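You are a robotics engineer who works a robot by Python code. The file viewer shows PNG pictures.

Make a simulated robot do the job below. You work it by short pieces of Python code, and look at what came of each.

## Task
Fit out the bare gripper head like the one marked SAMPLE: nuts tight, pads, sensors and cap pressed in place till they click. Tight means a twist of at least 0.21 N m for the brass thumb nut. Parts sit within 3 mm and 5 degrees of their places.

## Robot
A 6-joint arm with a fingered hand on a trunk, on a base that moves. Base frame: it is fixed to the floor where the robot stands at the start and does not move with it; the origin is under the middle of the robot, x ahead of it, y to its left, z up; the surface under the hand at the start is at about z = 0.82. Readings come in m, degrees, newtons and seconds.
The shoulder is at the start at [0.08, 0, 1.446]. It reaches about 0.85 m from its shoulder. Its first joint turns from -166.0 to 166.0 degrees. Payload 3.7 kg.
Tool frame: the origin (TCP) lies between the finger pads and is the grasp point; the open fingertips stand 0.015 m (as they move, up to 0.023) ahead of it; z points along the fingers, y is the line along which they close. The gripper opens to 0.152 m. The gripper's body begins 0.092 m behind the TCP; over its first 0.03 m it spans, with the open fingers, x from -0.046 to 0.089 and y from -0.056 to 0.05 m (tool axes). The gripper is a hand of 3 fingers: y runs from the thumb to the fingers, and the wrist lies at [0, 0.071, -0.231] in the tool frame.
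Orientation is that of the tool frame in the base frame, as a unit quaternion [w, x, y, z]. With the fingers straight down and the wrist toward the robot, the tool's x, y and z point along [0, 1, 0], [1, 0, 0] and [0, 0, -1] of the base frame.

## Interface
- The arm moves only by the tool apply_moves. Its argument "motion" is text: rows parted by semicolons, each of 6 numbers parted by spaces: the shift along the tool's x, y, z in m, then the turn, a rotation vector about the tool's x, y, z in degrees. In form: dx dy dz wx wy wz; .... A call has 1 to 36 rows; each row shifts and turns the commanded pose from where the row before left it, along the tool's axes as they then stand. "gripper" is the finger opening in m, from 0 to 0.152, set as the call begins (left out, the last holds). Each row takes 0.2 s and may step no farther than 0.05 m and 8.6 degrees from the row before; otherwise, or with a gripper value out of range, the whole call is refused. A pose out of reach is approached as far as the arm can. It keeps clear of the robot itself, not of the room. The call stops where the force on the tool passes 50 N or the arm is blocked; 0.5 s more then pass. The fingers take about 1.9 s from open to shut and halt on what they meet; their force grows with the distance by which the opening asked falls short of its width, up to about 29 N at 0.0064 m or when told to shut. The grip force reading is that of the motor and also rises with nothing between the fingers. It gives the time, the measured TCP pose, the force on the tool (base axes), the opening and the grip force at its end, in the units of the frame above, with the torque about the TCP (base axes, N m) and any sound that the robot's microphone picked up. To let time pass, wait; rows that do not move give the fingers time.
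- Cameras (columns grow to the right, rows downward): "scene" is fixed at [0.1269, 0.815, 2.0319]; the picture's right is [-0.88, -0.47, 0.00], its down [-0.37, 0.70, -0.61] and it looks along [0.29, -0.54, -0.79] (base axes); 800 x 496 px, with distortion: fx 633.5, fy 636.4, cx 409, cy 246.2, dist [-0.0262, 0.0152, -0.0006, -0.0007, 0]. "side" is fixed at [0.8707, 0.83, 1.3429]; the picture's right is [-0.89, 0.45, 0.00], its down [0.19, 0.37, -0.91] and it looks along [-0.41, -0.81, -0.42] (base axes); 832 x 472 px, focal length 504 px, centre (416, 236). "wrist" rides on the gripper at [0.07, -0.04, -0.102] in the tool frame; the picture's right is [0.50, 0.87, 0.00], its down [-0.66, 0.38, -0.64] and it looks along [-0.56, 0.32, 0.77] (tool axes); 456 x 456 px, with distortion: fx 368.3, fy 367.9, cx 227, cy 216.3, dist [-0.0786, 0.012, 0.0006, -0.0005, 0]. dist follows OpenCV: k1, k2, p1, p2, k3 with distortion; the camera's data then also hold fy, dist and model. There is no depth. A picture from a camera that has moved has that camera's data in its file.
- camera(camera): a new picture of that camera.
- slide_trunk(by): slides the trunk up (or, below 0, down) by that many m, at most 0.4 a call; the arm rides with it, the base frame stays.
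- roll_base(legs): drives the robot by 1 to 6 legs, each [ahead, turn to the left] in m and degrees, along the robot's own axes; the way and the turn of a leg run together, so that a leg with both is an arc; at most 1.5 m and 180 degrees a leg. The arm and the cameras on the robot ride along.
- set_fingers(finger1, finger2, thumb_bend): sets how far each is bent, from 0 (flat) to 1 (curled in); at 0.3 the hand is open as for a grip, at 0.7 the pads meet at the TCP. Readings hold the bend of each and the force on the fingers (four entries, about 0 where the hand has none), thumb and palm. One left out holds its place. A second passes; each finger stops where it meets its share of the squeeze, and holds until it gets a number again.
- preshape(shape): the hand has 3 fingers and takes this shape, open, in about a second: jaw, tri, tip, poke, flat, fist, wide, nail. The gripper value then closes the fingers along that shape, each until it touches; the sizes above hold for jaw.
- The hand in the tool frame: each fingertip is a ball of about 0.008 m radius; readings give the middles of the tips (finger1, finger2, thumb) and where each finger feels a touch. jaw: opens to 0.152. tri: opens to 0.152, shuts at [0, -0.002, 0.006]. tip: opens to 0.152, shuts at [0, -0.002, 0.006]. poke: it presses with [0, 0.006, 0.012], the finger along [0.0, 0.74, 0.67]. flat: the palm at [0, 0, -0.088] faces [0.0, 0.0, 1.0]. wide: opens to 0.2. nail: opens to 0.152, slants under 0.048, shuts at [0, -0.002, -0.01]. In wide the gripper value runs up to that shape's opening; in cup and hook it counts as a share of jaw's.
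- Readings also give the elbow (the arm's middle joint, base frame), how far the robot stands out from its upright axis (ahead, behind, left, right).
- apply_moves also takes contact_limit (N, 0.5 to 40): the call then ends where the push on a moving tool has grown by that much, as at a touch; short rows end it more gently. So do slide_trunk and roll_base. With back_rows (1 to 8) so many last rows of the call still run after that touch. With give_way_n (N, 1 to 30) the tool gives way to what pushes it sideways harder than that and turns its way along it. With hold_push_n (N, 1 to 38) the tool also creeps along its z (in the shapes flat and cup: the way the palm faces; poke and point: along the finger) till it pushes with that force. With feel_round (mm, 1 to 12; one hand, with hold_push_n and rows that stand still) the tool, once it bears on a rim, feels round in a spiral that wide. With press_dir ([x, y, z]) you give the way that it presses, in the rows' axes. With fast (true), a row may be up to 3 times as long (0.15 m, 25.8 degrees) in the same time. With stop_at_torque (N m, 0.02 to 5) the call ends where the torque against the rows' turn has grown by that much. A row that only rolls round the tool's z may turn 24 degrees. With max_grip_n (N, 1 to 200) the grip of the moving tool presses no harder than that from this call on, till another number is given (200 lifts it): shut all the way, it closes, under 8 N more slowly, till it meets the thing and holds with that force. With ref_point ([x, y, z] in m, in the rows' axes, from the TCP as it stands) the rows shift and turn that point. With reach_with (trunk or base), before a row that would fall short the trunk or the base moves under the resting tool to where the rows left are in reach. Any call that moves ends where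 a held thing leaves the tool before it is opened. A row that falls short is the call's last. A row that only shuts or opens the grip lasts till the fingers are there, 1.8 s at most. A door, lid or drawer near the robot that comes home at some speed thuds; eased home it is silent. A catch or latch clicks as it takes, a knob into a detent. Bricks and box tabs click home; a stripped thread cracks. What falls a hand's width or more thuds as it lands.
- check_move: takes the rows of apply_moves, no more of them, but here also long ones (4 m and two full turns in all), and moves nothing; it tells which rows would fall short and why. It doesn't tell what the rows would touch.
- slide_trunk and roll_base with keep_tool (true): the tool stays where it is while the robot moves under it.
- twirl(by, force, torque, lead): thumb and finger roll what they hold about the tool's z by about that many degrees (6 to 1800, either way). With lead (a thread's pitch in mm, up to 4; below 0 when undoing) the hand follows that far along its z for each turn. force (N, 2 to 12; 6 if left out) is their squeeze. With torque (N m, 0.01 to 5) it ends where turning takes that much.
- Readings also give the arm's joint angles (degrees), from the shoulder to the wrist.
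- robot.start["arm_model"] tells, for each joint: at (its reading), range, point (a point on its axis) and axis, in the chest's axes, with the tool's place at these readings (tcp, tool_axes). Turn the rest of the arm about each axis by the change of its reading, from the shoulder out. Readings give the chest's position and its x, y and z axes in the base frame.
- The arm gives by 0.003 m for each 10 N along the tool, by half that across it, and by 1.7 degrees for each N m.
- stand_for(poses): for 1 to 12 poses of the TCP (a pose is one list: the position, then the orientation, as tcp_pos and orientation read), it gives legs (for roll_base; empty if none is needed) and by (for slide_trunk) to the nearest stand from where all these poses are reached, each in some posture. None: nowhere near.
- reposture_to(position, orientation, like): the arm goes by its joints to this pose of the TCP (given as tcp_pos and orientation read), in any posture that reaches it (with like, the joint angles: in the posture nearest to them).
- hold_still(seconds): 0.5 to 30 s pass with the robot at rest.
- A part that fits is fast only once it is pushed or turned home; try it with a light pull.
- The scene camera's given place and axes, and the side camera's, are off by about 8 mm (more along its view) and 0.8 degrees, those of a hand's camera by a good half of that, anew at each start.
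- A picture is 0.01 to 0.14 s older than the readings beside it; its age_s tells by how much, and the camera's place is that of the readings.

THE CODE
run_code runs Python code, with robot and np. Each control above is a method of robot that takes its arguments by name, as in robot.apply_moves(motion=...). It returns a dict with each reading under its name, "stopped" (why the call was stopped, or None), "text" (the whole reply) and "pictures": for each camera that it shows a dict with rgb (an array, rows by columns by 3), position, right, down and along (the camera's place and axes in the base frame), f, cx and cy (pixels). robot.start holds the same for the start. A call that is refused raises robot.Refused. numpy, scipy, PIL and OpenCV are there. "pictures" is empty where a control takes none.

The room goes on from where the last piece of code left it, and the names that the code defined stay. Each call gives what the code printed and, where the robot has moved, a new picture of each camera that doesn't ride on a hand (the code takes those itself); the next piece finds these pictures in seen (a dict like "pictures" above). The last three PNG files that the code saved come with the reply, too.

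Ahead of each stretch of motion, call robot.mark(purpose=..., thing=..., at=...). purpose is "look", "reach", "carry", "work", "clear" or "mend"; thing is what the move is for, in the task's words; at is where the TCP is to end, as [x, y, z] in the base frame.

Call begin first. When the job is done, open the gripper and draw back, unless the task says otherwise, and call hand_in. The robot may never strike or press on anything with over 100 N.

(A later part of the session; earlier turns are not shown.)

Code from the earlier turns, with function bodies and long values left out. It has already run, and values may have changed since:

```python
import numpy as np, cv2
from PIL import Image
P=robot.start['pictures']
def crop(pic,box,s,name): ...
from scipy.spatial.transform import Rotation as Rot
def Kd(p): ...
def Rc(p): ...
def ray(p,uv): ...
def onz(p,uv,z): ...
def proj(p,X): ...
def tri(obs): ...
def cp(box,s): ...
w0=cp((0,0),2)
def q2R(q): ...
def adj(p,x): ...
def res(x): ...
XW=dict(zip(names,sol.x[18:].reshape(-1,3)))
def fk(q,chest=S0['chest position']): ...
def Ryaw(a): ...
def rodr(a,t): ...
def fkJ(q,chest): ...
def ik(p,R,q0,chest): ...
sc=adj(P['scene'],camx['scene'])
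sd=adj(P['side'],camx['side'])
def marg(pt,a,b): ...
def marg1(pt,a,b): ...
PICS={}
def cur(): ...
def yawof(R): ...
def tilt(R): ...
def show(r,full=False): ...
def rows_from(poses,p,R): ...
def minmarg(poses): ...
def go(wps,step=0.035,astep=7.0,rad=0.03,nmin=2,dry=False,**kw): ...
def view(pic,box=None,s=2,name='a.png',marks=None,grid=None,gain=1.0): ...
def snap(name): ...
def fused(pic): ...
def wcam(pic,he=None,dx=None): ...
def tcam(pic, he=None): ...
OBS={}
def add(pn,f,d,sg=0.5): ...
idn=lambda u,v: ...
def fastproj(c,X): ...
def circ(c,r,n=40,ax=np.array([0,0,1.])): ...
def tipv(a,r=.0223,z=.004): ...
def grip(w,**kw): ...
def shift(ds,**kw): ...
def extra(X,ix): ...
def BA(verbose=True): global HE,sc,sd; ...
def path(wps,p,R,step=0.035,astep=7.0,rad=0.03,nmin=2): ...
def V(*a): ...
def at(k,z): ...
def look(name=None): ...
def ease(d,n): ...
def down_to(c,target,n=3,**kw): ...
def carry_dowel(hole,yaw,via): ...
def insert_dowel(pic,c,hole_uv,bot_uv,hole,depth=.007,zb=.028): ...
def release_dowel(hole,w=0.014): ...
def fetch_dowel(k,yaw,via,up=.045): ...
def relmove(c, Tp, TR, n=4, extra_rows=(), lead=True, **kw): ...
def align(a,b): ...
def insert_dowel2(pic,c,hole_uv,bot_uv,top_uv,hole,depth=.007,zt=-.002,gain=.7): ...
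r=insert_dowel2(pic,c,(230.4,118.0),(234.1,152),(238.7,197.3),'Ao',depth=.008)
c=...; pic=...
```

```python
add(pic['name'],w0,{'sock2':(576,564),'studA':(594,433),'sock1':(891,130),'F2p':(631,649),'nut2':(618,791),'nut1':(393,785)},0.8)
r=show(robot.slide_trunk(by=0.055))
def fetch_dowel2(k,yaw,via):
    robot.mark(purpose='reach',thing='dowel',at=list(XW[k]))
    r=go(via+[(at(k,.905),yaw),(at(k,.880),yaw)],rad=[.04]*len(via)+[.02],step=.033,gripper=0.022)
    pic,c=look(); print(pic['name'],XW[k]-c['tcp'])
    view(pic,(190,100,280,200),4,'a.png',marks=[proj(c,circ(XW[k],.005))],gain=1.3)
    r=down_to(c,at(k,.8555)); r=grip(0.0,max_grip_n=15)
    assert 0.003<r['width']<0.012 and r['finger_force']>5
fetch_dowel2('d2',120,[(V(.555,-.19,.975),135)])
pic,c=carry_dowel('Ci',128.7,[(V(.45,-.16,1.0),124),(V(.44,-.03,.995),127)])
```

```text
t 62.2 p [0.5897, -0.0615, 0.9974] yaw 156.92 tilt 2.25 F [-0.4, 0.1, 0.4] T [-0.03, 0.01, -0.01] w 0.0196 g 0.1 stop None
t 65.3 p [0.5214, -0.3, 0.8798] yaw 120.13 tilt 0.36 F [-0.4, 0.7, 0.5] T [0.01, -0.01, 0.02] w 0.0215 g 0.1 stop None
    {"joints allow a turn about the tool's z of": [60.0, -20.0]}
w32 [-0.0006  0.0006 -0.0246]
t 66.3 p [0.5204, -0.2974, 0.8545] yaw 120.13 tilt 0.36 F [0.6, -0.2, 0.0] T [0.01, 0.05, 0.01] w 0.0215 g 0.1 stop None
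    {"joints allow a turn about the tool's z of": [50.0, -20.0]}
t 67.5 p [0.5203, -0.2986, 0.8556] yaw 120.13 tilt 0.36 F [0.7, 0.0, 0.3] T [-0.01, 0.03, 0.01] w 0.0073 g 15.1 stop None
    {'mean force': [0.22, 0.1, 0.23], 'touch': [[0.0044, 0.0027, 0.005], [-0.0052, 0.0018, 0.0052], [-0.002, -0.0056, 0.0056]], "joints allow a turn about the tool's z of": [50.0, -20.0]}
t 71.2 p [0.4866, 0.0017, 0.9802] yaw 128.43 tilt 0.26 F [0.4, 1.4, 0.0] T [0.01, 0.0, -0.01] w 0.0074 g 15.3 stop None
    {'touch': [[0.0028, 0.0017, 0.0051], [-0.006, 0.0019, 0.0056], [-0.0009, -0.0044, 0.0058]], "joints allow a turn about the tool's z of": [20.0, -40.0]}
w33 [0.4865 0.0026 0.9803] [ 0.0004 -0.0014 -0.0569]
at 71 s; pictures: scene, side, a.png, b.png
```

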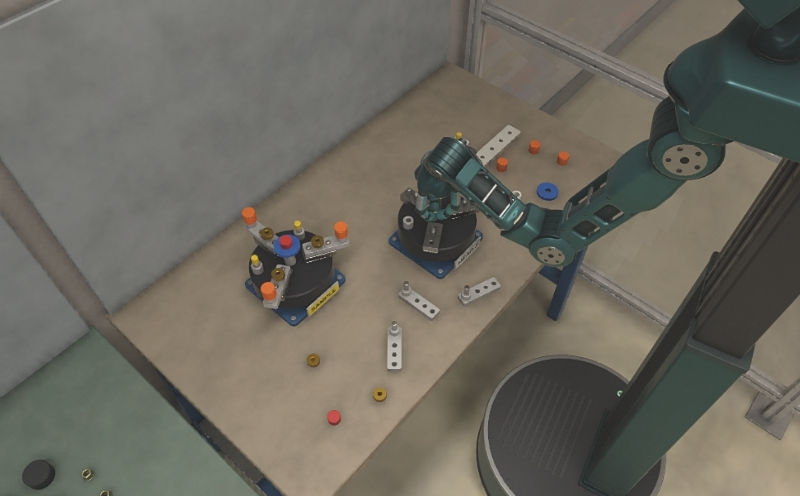

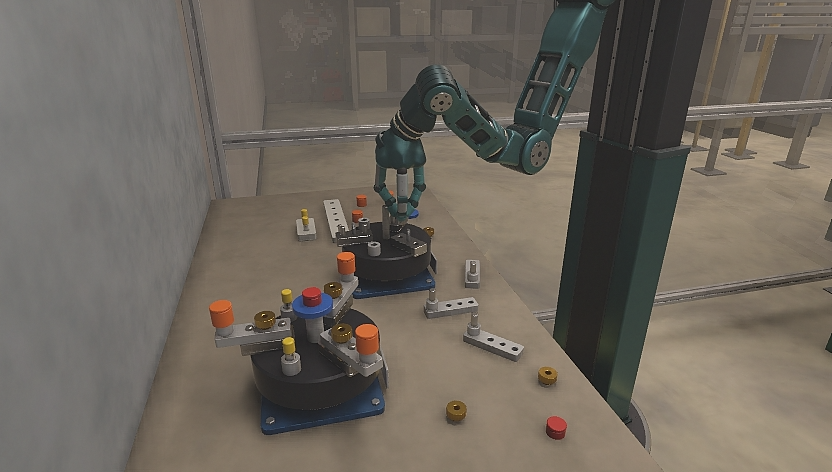

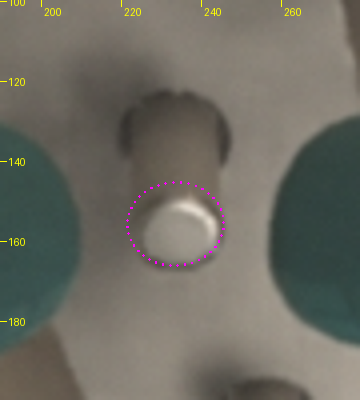

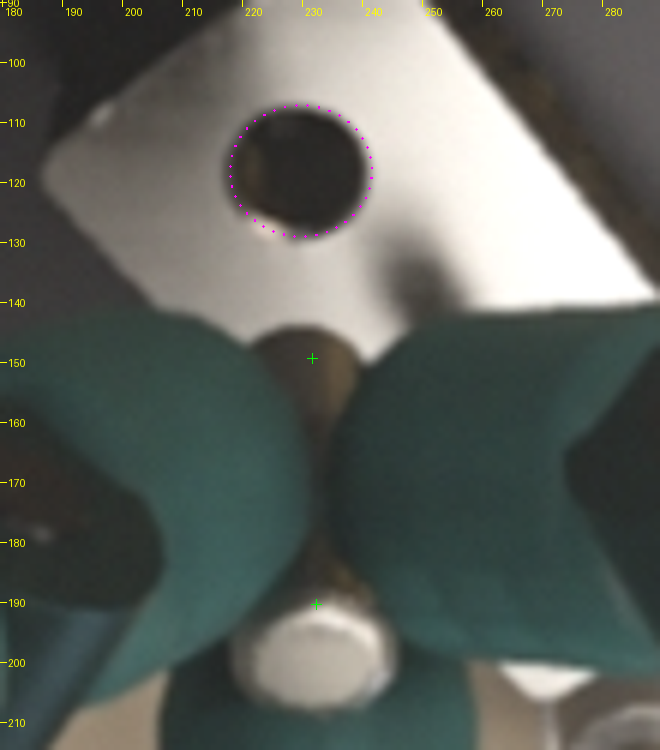

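```python
def insert_dowel2(pic,c,hole_uv,bot_uv,top_uv,hole,depth=.007,zt=-.002,gain=.7,dyaw=0):
    tc=tcam(pic); H=onz(c,hole_uv,XW[hole][2]); b=onz(tc,bot_uv,zt+.030); t=onz(tc,top_uv,zt)
    w=align(c['R']@(b-t),V(0,0,-1)).as_rotvec(); print('top',t,'bot',b,'tilt',np.degrees(w))
    if np.degrees(np.linalg.norm(w))<1.5: w*=0
    TR=Rot.from_rotvec(w*gain+[0,0,np.radians(dyaw)]).as_matrix()@c['R']; T=H-TR@b+[0,0,.005]; print('offset',T-c['tcp'])
    n=int(np.ceil((.005+depth)/.002))
    r=relmove(c,T,TR,4,[V(0,0,-(.005+depth)/n)]*n,contact_limit=5); print(r['finger forces']); return r
add(pic['name'],idn,{'Ci':(229.2,118.5)},0.3)
r=insert_dowel2(pic,c,(229.2,118.5),(230.2,153.5),(231.5,200.3),'Ci',depth=.006,zt=-.0035,gain=0,dyaw=1.0)
if r['stopped'] is None and abs(r['ft_force'][2])<2.5:
    pic,c=release_dowel('Ci',0.019)
else:
    pic,c=look()
view(pic,name='a.png',gain=1.3)
```

```text
top [-0.0018  0.0007 -0.0035] bot [-0.0006 -0.0004  0.0265] tilt [ 3.0141 -0.3409  0.    ]
offset [-0.0001 -0.0015 -0.0254]
t 73.9 p [0.4855, 0.0026, 0.9444] yaw 129.41 tilt 0.26 F [0.8, -1.1, -0.4] T [-0.02, 0.0, 0.0] w 0.0068 g 15.4 stop None
    {'touch': [[0.0028, 0.0025, 0.0048], [-0.0046, 0.0024, 0.0053], [-0.0009, -0.0047, 0.0059]], "joints allow a turn about the tool's z of": [30.0, -40.0]}
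[12.3, 12.7, 0.0, 0.0, 13.3, 0.0]
t 75.1 p [0.4857, 0.003, 0.9445] yaw 129.41 tilt 0.26 F [-0.2, 0.0, -0.1] T [0.01, 0.02, 0.0] w 0.0199 g 0.0 stop None
    {'mean force': [-0.12, -0.17, -0.19], "joints allow a turn about the tool's z of": [30.0, -40.0]}
[0.1, 0.0, 0.0, 0.0, 0.1, 0.0]
at 75 s; pictures: scene, side, b.png, a.png
```

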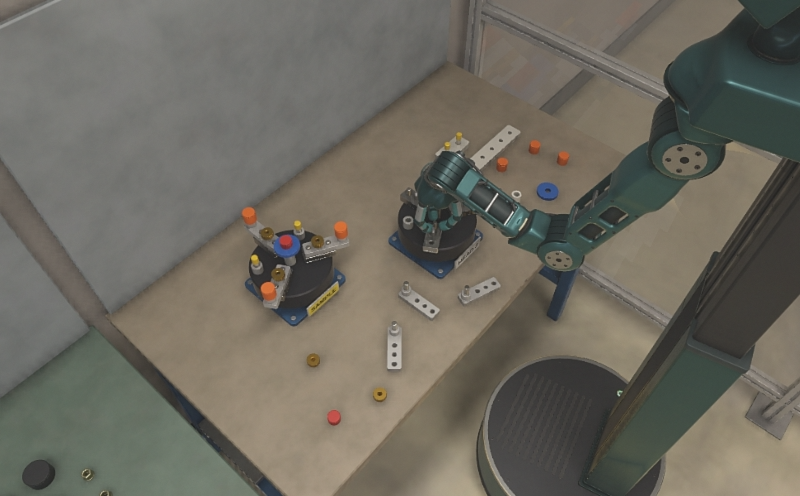

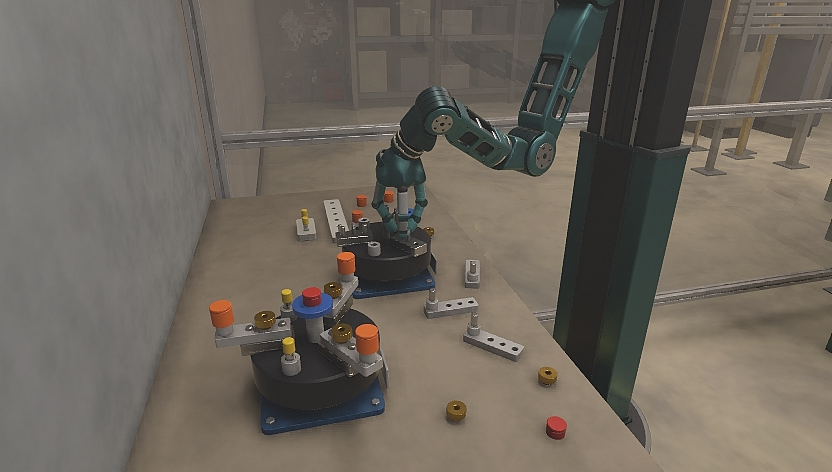

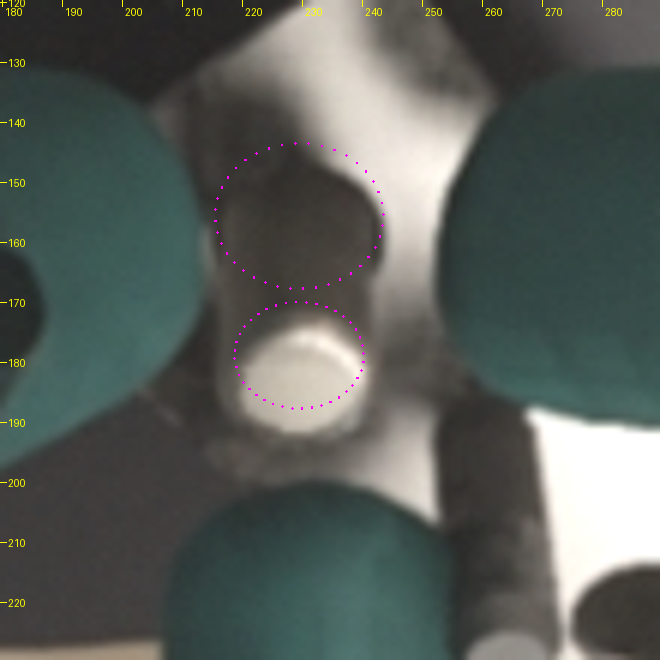

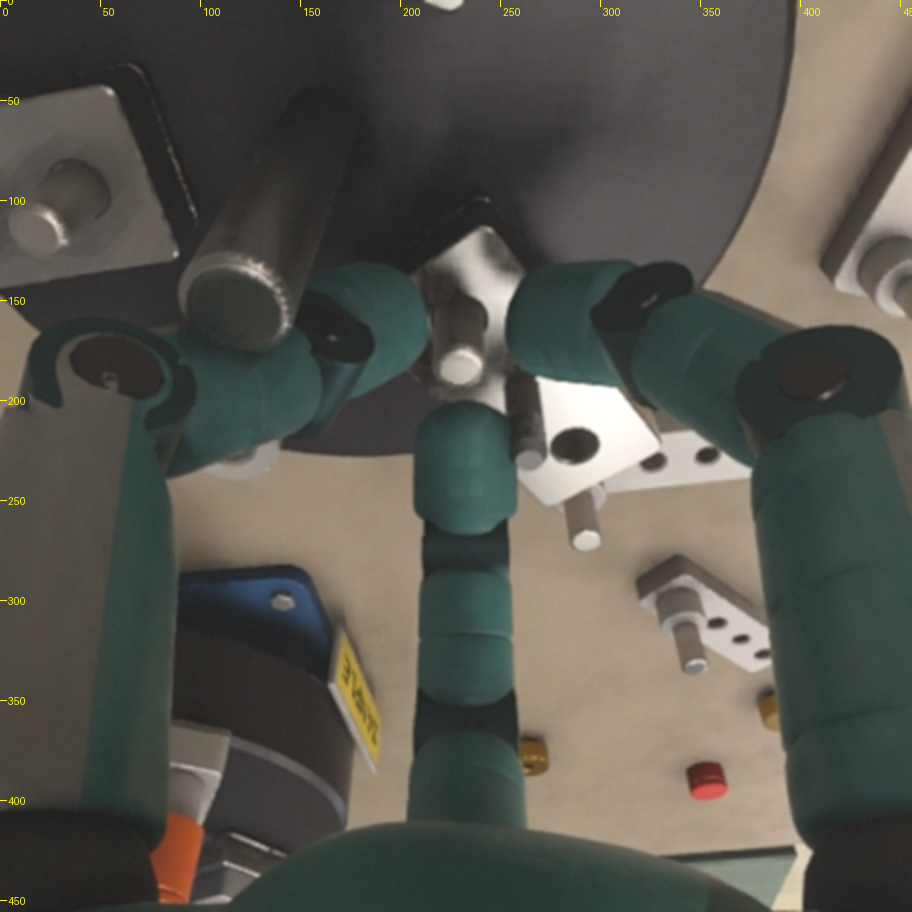

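```python
add(pic['name'],w0,{'Co':(575,446),'studC':(529,459),'post':(235,307),'F2p':(586,540),'F2a':(653,461),'F2b':(708,455),'F1p':(695,667),'F1a':(717,623),'F1b':(741,639),'F1c':(763,654),'cap':(708,789),'S_b3':(283,603),'Ci':(459,317)},0.7)
del OBS[(pic['name'],'S_b3')]
sdX=BA()
fetch_dowel('d1',125,[(V(.49,-.10,1.005),128),(V(.52,-.22,.95),126)],up=.06)
pic,c=carry_dowel('Co',163,[(V(.45,-.15,1.0),135),(V(.435,-.02,.995),152)])
```

```text
cost 61.634569055948084 HE [-0.0024  0.0048 -0.0043 -0.0057 -0.0006 -0.0027] sd [0.0004 0.0005 0.0008 0.0016 0.0017 0.0017] cam in tool [ 0.068  -0.0416 -0.1084]
  outlier w10 Bo [0.9355 0.865 ]
t 78.5 p [0.5314, -0.2597, 0.8807] yaw 125.02 tilt 0.11 F [-0.3, -1.1, 0.4] T [0.03, 0.02, 0.0] w 0.0199 g 0.1 stop None
    {"joints allow a turn about the tool's z of": [70.0, -20.0]}
w35 [-0.0018  0.0015 -0.0244]
t 79.4 p [0.5305, -0.2586, 0.8533] yaw 125.02 tilt 0.11 F [0.3, -0.7, 0.5] T [0.01, 0.01, 0.02] w 0.0199 g 0.1 stop None
    {"joints allow a turn about the tool's z of": [60.0, -20.0]}
t 80.5 p [0.5303, -0.2581, 0.8529] yaw 125.02 tilt 0.00 F [0.2, 0.3, -0.4] T [0.02, 0.01, 0.02] w 0.0071 g 15.1 stop None
    {'mean force': [-0.02, 0.0, 0.28], 'touch': [[0.0046, 0.0025, 0.0056], [-0.0052, 0.0031, 0.0055], [-0.0004, -0.0047, 0.0066]], "joints allow a turn about the tool's z of": [60.0, -20.0]}
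t 84.2 p [0.4727, 0.0418, 0.9824] yaw 163.07 tilt 0.26 F [0.2, 0.0, 0.4] T [0.01, -0.01, -0.01] w 0.007 g 15.1 stop None
    {'touch': [[0.0044, 0.0029, 0.005], [-0.0054, 0.0029, 0.005], [0.0005, -0.0037, 0.0048]], "joints allow a turn about the tool's z of": [50.0, -10.0]}
w36 [0.473  0.0433 0.9823] [ 0.0007 -0.0006 -0.0584]
at 84 s; pictures: scene, side, a.png, b.png
```

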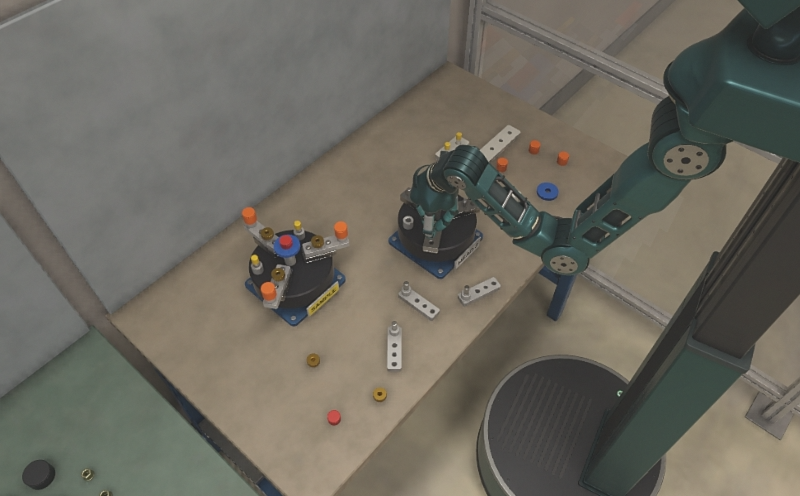

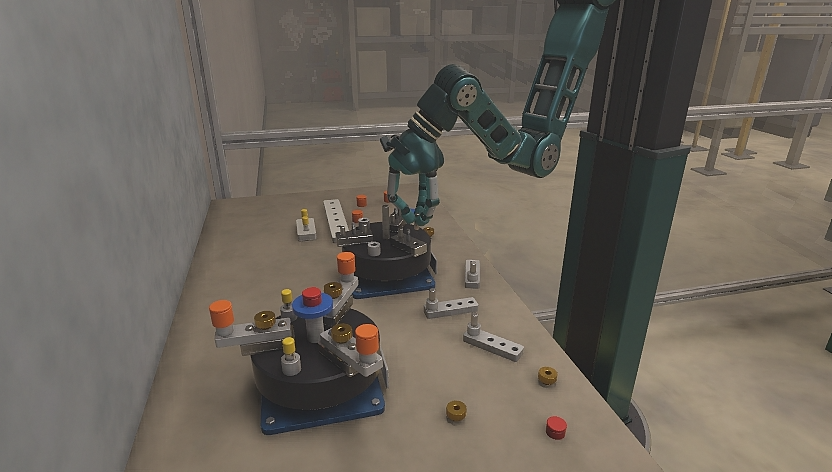

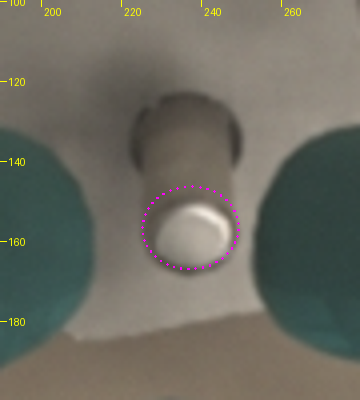

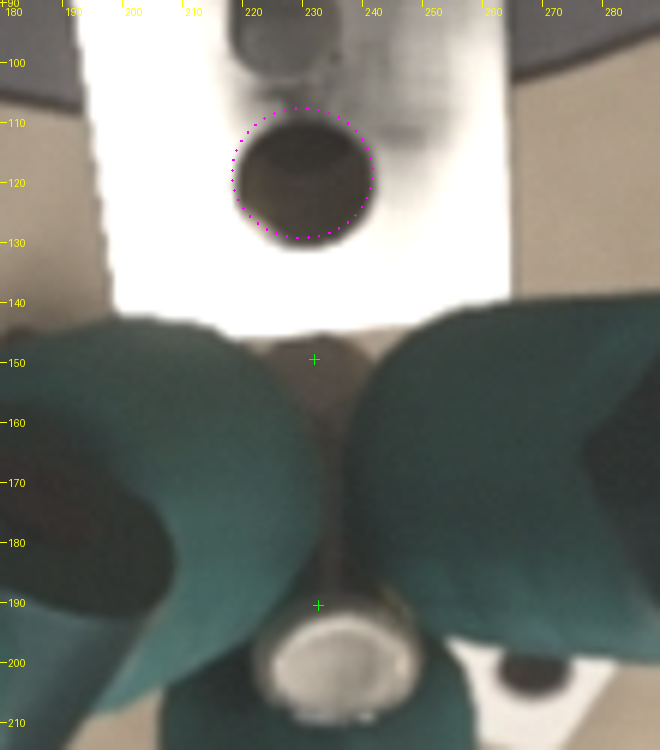

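```python
add(pic['name'],idn,{'Co':(230.7,120.3)},0.3)
view(pic,name='c.png',gain=1.1)
r=insert_dowel2(pic,c,(230.7,120.3),(232.8,154.8),(235.8,200.5),'Co',depth=.007,zt=-.0045,gain=0.4)
if r['stopped'] is None and abs(r['ft_force'][2])<2.5:
    pic,c=release_dowel('Co',0.02)
else:
    pic,c=look()
view(pic,name='a.png',gain=1.1)
```

```text
top [-0.0004  0.0015 -0.0045] bot [-0.      0.0004  0.0255] tilt [1.5448 1.7001 0.    ]
offset [ 0.0009 -0.0001 -0.0279]
t 86.9 p [0.4738, 0.0429, 0.9423] yaw 162.92 tilt 0.83 F [1.4, -2.2, 1.2] T [-0.04, -0.04, -0.01] w 0.0071 g 14.6 stop None
    {'touch': [[0.0038, 0.0025, 0.0046], [-0.0052, 0.0028, 0.0053], [-0.0002, -0.0034, 0.0056]], "joints allow a turn about the tool's z of": [60.0, -10.0]}
[13.6, 12.2, 0.0, 0.0, 13.1, 0.1]
t 88.1 p [0.4735, 0.0436, 0.9423] yaw 163.01 tilt 1.04 F [0.0, -0.5, -0.1] T [-0.03, -0.01, 0.0] w 0.0203 g 0.1 stop None
    {'mean force': [0.48, -0.77, 0.17], "joints allow a turn about the tool's z of": [60.0, -10.0]}
[0.0, 0.1, 0.0, 0.0, 0.1, 0.0]
at 88 s; pictures: scene, side, c.png, b.png, a.png
```

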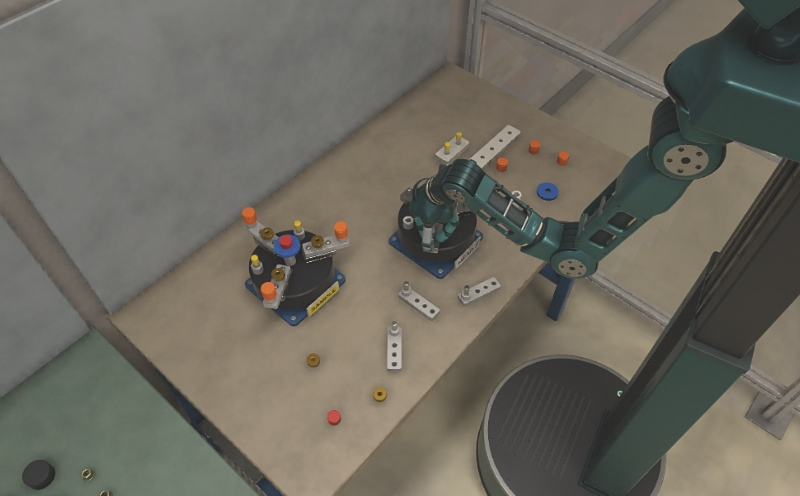

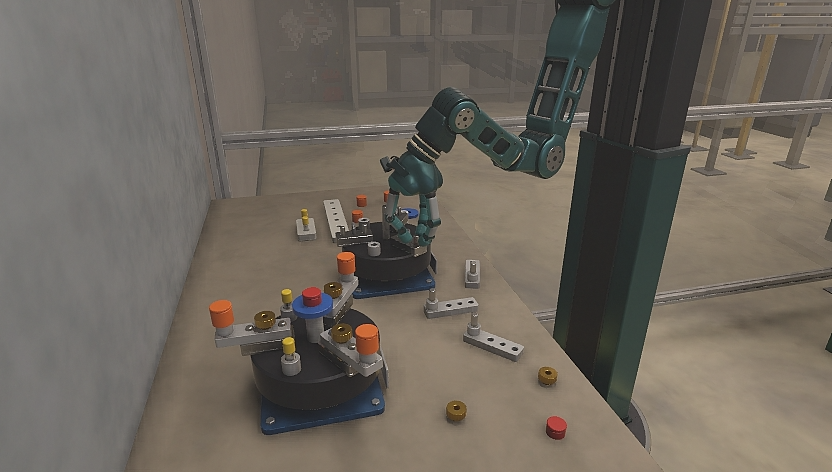

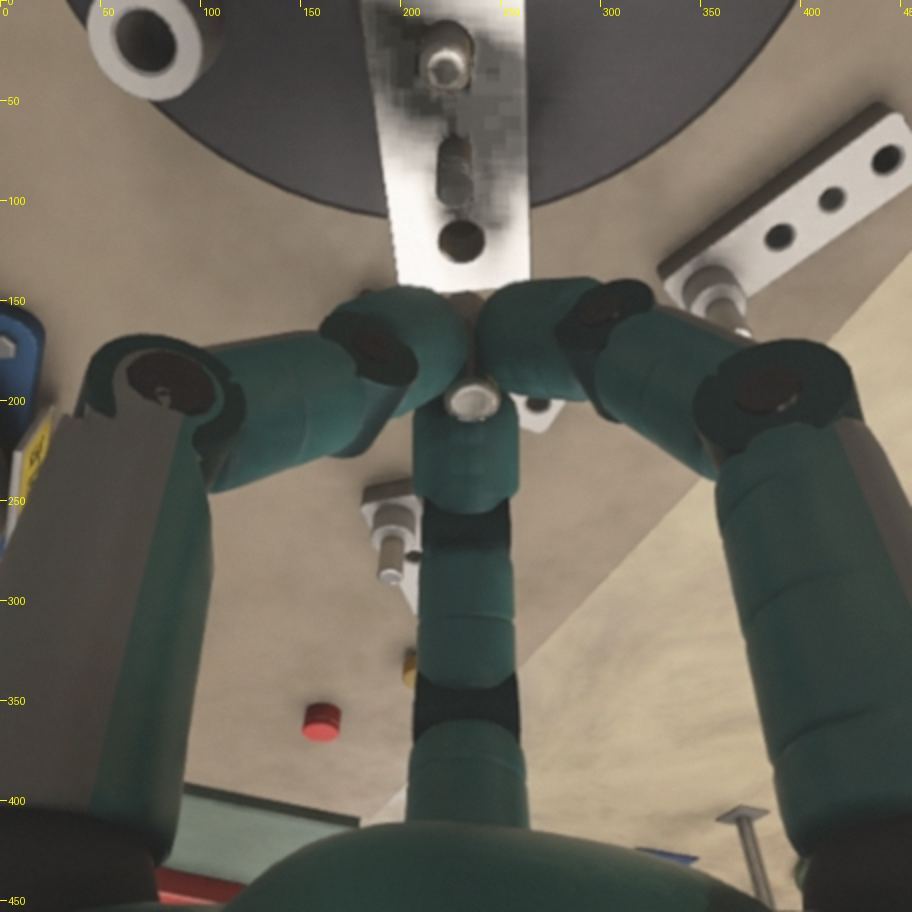

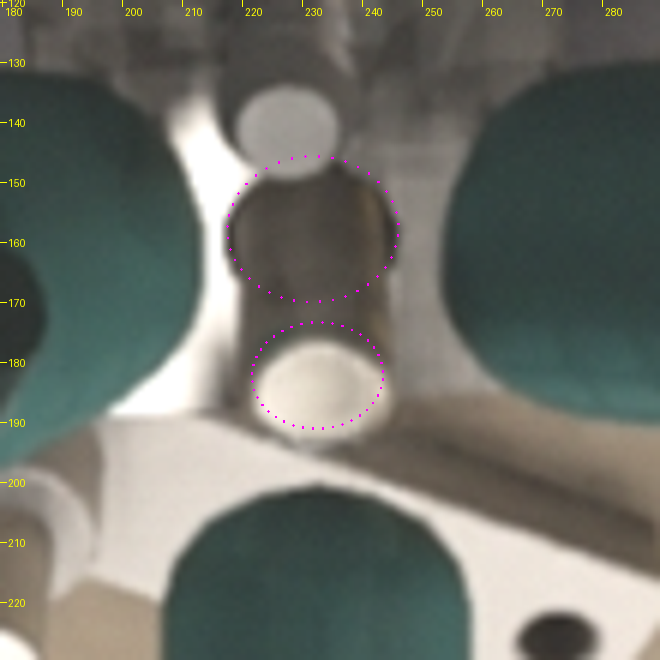

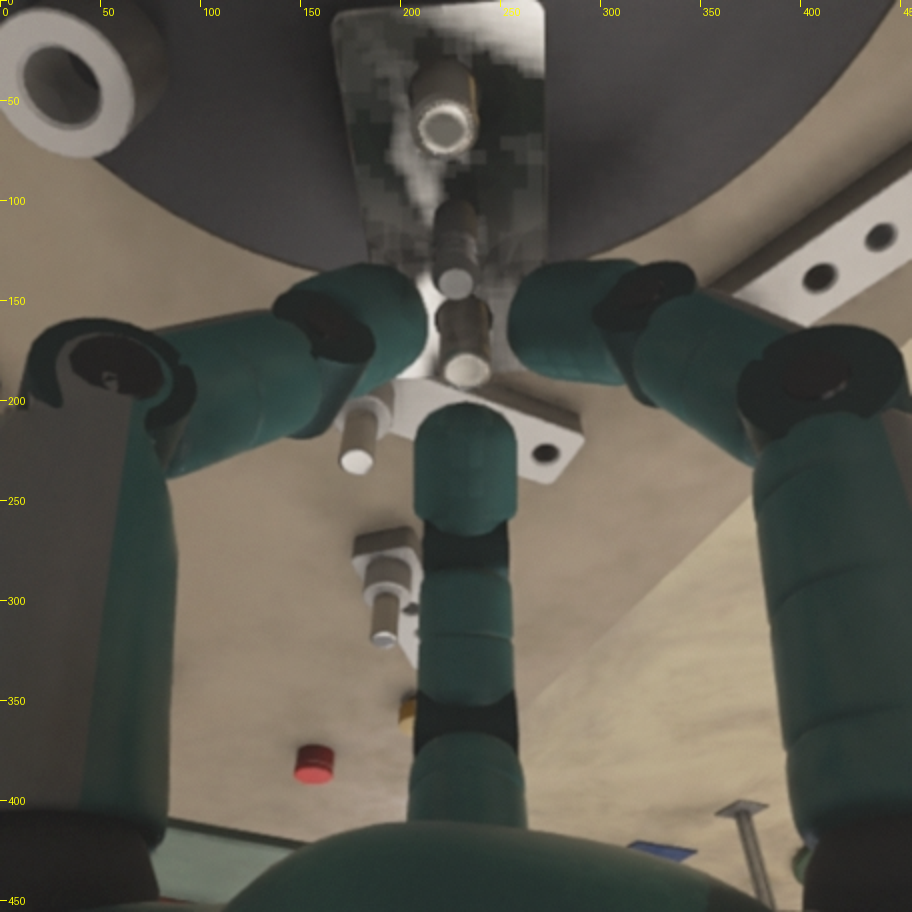

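```python
add('w36',w0,{'F3a':(779,237),'F3b':(832,200),'F3c':(887,160),'F2c':(538,404),'F1p':(391,578),'cap':(321,729),'sock2':(146,41)},0.6)
add('w37',w0,{'F3a':(820,278),'F3b':(880,237),'F2c':(546,453),'F2p':(357,461),'F1p':(384,640),'cap':(314,773),'sock2':(62,86),'studC':(456,283),'Co':(463,317)},0.6)
sdX=BA()
for k in [f+s for f in ('F1','F2','F3') for s in 'pabc']+['nut1','nut2','nut3','cap']: print(k,XW[k],sdX[k])
def plate_pose(f):
    a,b,c_,p=[XW[f+s] for s in 'abcp']; d=(p-c_)[:2]+(a-c_)[:2]; return b,np.degrees(np.arctan2(d[1],d[0])),np.linalg.norm((a-c_)[:2]),np.linalg.norm((p-b)[:2])
for f in ('F1','F2','F3'): print(f,plate_pose(f))
def Rz(a): return Rot.from_euler('z',a,degrees=True).as_matrix()
def rect(b,ang,x0,x1,w,z,n=25):
    cs=np.array([[x0,-w/2],[x1,-w/2],[x1,w/2],[x0,w/2],[x0,-w/2]]); pts=np.concatenate([np.linspace(cs[i],cs[i+1],n) for i in range(4)])
    return V(b[0],b[1],z)+np.c_[pts,np.zeros(len(pts))]@Rz(ang).T
b,ang,_,_=plate_pose('F3'); c=wcam(PICS['w36'])
view(PICS['w36'],(315,40,456,180),7,'a.png',marks=[proj(c,rect(b,ang,-.034,.066,.028,b[2])),proj(c,rect(b,ang,-.034,.066,.028,b[2]-.014))]+[proj(c,circ(XW['F3'+s],.0055)) for s in 'abc'])
b,ang,_,_=plate_pose('F1'); c=wcam(PICS['w34'])
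view(PICS['w34'],(305,265,395,350),9,'b.png',marks=[proj(c,rect(b,ang,-.034,.066,.028,b[2]))])
```

```text
cost 67.80999547469729 HE [-0.0023  0.0048 -0.0046 -0.0054 -0.0008 -0.0028] sd [0.0004 0.0005 0.0008 0.0014 0.0016 0.0016] cam in tool [ 0.0683 -0.0416 -0.1086]
  outlier w10 Bo [0.9201 0.8661]
F1p [0.4607 0.2368 0.8734] [0.0007 0.0011 0.001 ]
F1a [0.445  0.2647 0.8351] [0.0008 0.0012 0.001 ]
F1b [0.4346 0.2845 0.8351] [0.0008 0.0013 0.001 ]
F1c [0.4242 0.3036 0.8351] [0.0009 0.0013 0.001 ]
F2p [0.4866 0.1351 0.8734] [0.0005 0.0009 0.001 ]
F2a [0.4553 0.142  0.8351] [0.0006 0.0009 0.001 ]
F2b [0.4338 0.1464 0.8351] [0.0006 0.0009 0.001 ]
F2c [0.4122 0.151  0.8351] [0.0006 0.0009 0.001 ]
F3p [0.364  0.0806 0.8735] [0.0006 0.0009 0.001 ]
F3a [0.3466 0.0538 0.8351] [0.0006 0.0006 0.001 ]
F3b [0.3345 0.0354 0.835 ] [0.0006 0.0006 0.001 ]
F3c [0.3228 0.0166 0.8351] [0.0008 0.0007 0.001 ]
nut1 [0.5779 0.376  0.8386] [0.001  0.0015 0.0012]
nut2 [0.4173 0.3765 0.8387] [0.001  0.0015 0.0012]
nut3 [ 0.3299 -0.1737  0.8387] [0.0013 0.0017 0.0012]
cap [0.4734 0.4608 0.837 ] [0.001  0.0016 0.0012]
F1 (array([0.4346, 0.2845, 0.8351]), np.float64(-61.53103076922649), np.float64(0.044135812554032476), np.float64(0.054347847620451466))
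F2 (array([0.4338, 0.1464, 0.8351]), np.float64(-11.943067743328298), np.float64(0.04401169699681668), np.float64(0.054031056047777255))
F3 (array([0.3345, 0.0354, 0.835 ]), np.float64(57.323289637174234), np.float64(0.0440777879384816), np.float64(0.05401596755377379))
at 88 s; pictures: a.png, b.png
```

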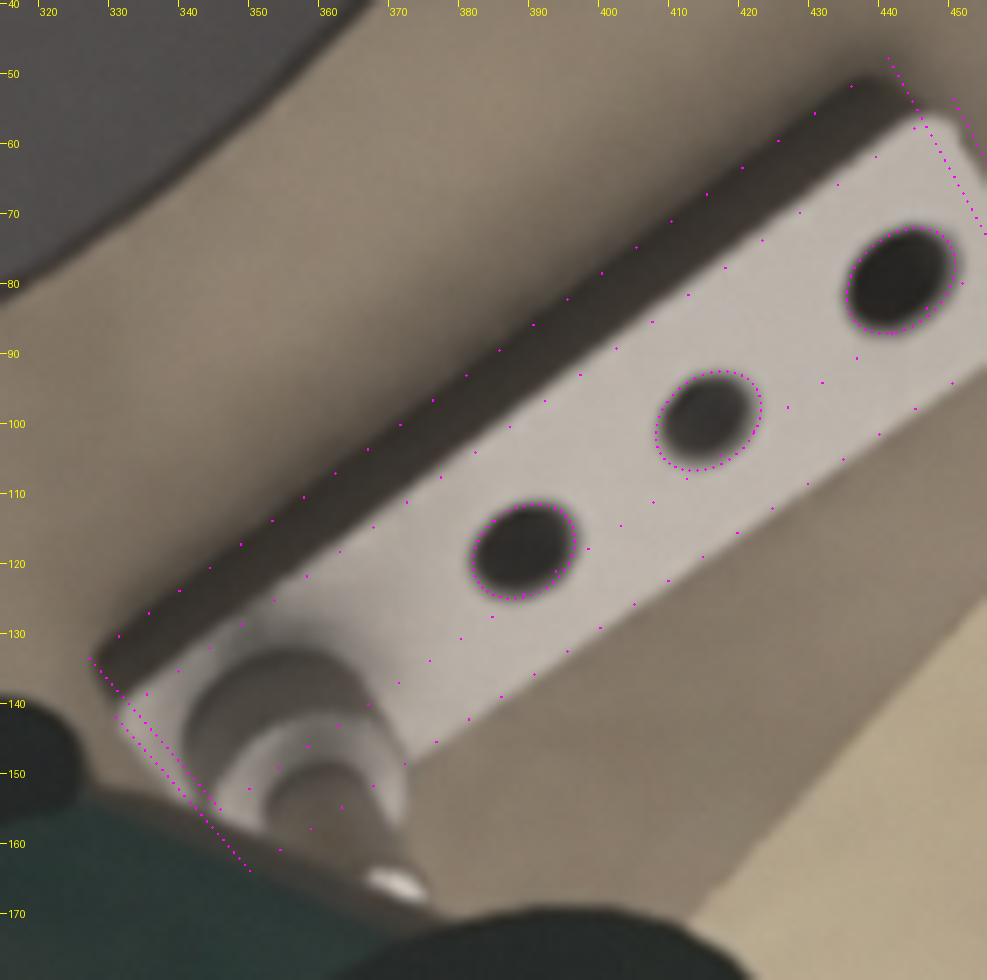

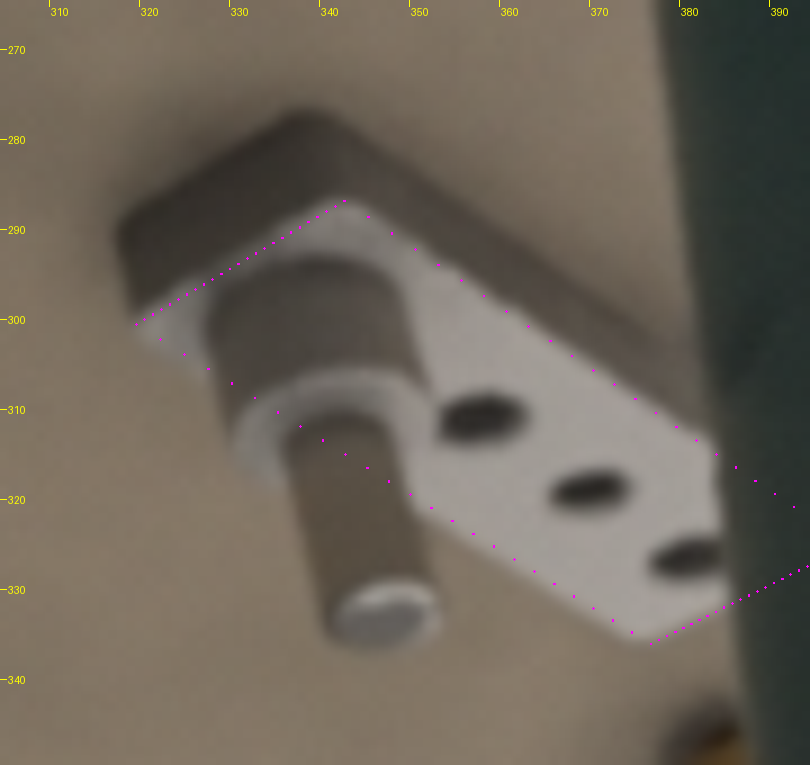

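```python
def az(a): return V(np.cos(np.radians(a)),np.sin(np.radians(a)),0)
b,ang,_,_=plate_pose('F1'); Y1=ang+270
G=b+.022*az(ang)+.0084*az(Y1); G[2]=.836
print(G,Y1,[[round(marg1(G+[0,0,dz],Y1,[0,0,h])) for dz in (0,.06,.15)] for h in (1.39,1.42,1.448)])
r=show(robot.slide_trunk(by=0.05))
robot.mark(purpose='reach',thing='finger plate',at=list(G))
r=go([(V(.455,.17,.975),188),(G+[0,0,.085],Y1),(G+[0,0,.045],Y1)],rad=[.04,.03],gripper=0.066,step=.033)
pic,c=look(); print(pic['name'],G-c['tcp'],r['joint angles'])
view(pic,name='a.png',marks=[proj(c,rect(b,ang,-.033,.066,.030,b[2]))]+[proj(c,circ(XW['F1'+s],.0058)) for s in 'abc'])
view(pic,(150,50,330,230),5,'b.png',marks=[proj(c,circ(XW['F1'+s],.0058)) for s in 'abcp'])
```

```text
[0.4377 0.2611 0.836 ] 208.4689692307735 [[3, 1, -1], [4, 2, 0], [5, 3, 0]]
t 89.3 p [0.4746, 0.0426, 0.9925] yaw 162.92 tilt 1.04 F [0.0, 0.1, -0.3] T [0.0, 0.0, 0.01] w 0.0204 g 0.1 stop None
t 92.2 p [0.4356, 0.2612, 0.8799] yaw 208.41 tilt 0.11 F [0.3, 0.0, -0.3] T [0.0, 0.01, 0.02] w 0.0672 g 0.1 stop None
    {"joints allow a turn about the tool's z of": [170.0, 0.0]}
w38 [ 0.0022 -0.001  -0.044 ] [-37.9, 12.5, 0.0, 84.8, -7.1, -58.0, -168.9]
at 92 s; pictures: scene, side, a.png, b.png
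```

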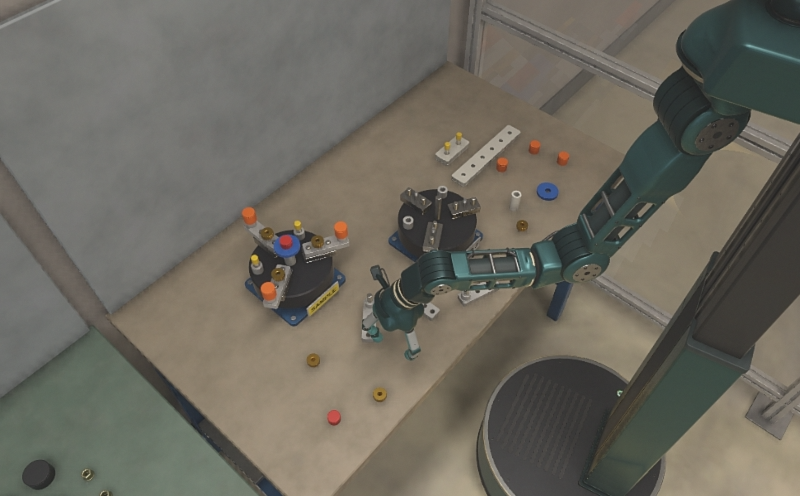

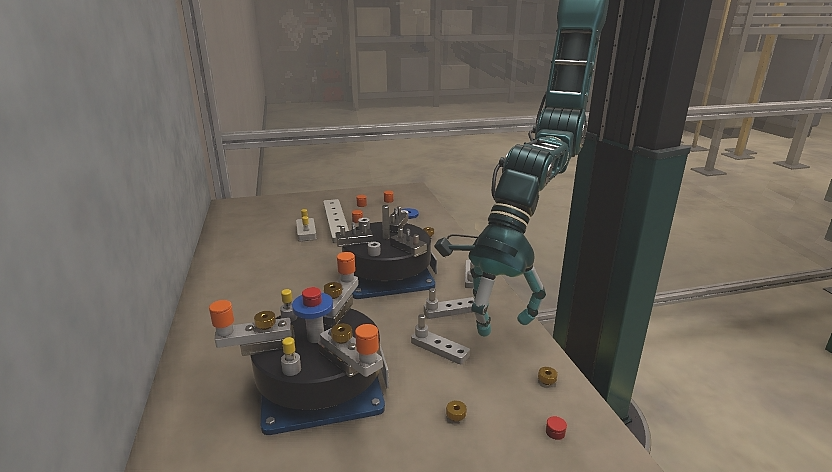

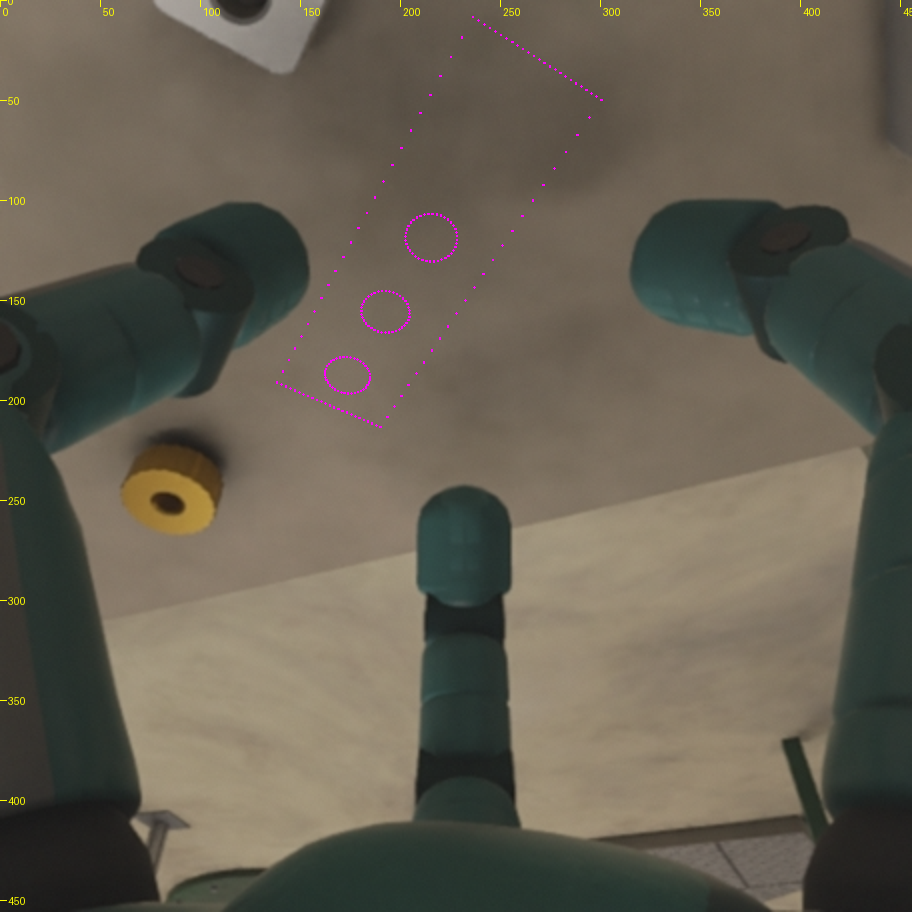

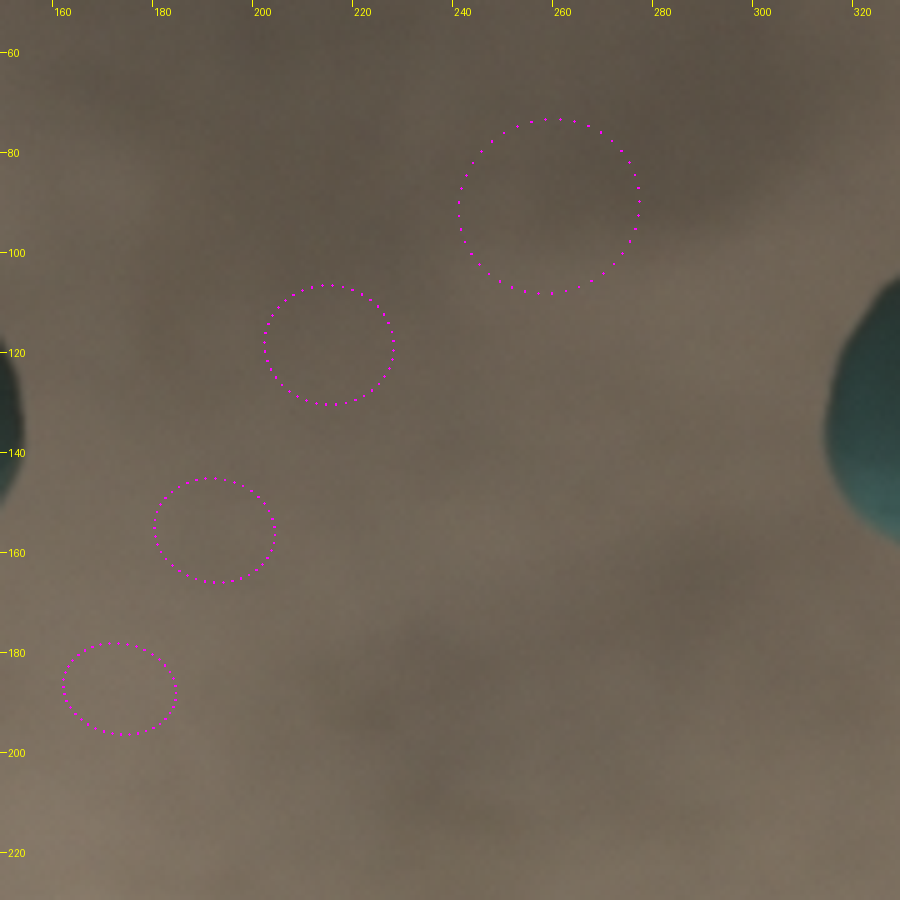

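```python
print(r['text'])
def fx(name):
    q=dict(sc if name=='scene' else sd); q['rgb']=seen[name]['rgb']; return q
view(fx('side'),(400,285,500,375),10,'a.png',gain=1.1)
view(fx('scene'),(345,275,445,365),10,'b.png',gain=1.1)
d=np.abs(seen['side']['rgb'].astype(int)-P['side']['rgb'].astype(int)).max(2); Image.fromarray(np.clip(d*4,0,255).astype(np.uint8)[170:460,180:600]).resize((840,580)).save('c.png')
```

```text
time_s: 92.2
tcp_pos: [0.4356, 0.2612, 0.8799]
orientation: [0.0, 0.859, -0.512, -0.001]
ft_force: [0.3, 0.0, -0.3]
torque: [0.0, 0.01, 0.02]
width: 0.0672
finger_force: 0.1
shape: jaw
bend: [0.53, 0.53, 0.53]
finger forces: [0.0, 0.1, 0.1, 0.0, 0.0, 0.0]
fingertips: [[0.0368, 0.021, 0.0058], [-0.0363, 0.0209, 0.0063], [-0.0004, -0.0408, 0.0056]]
joint angles: [-37.9, 12.5, 0.0, 84.8, -7.1, -58.0, -168.9]
elbow: [0.1661, 0.0676, 1.11]
joints allow a turn about the tool's z of: [170.0, 0.0]
trunk travel left (down, up): [-0.799, 0.041]
robot x, y, heading: [0.002, -0.0005, 0.1]
stands out: [0.531, 0.268, 0.313, 0.304]
chest position: [-0.0, -0.0011, 1.4376]
chest axes: [[1.0, 0.0, -0.0001], [0.0, 1.0, -0.0002], [0.0001, 0.0002, 1.0]]
at 92 s; pictures: a.png, b.png, c.png
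```

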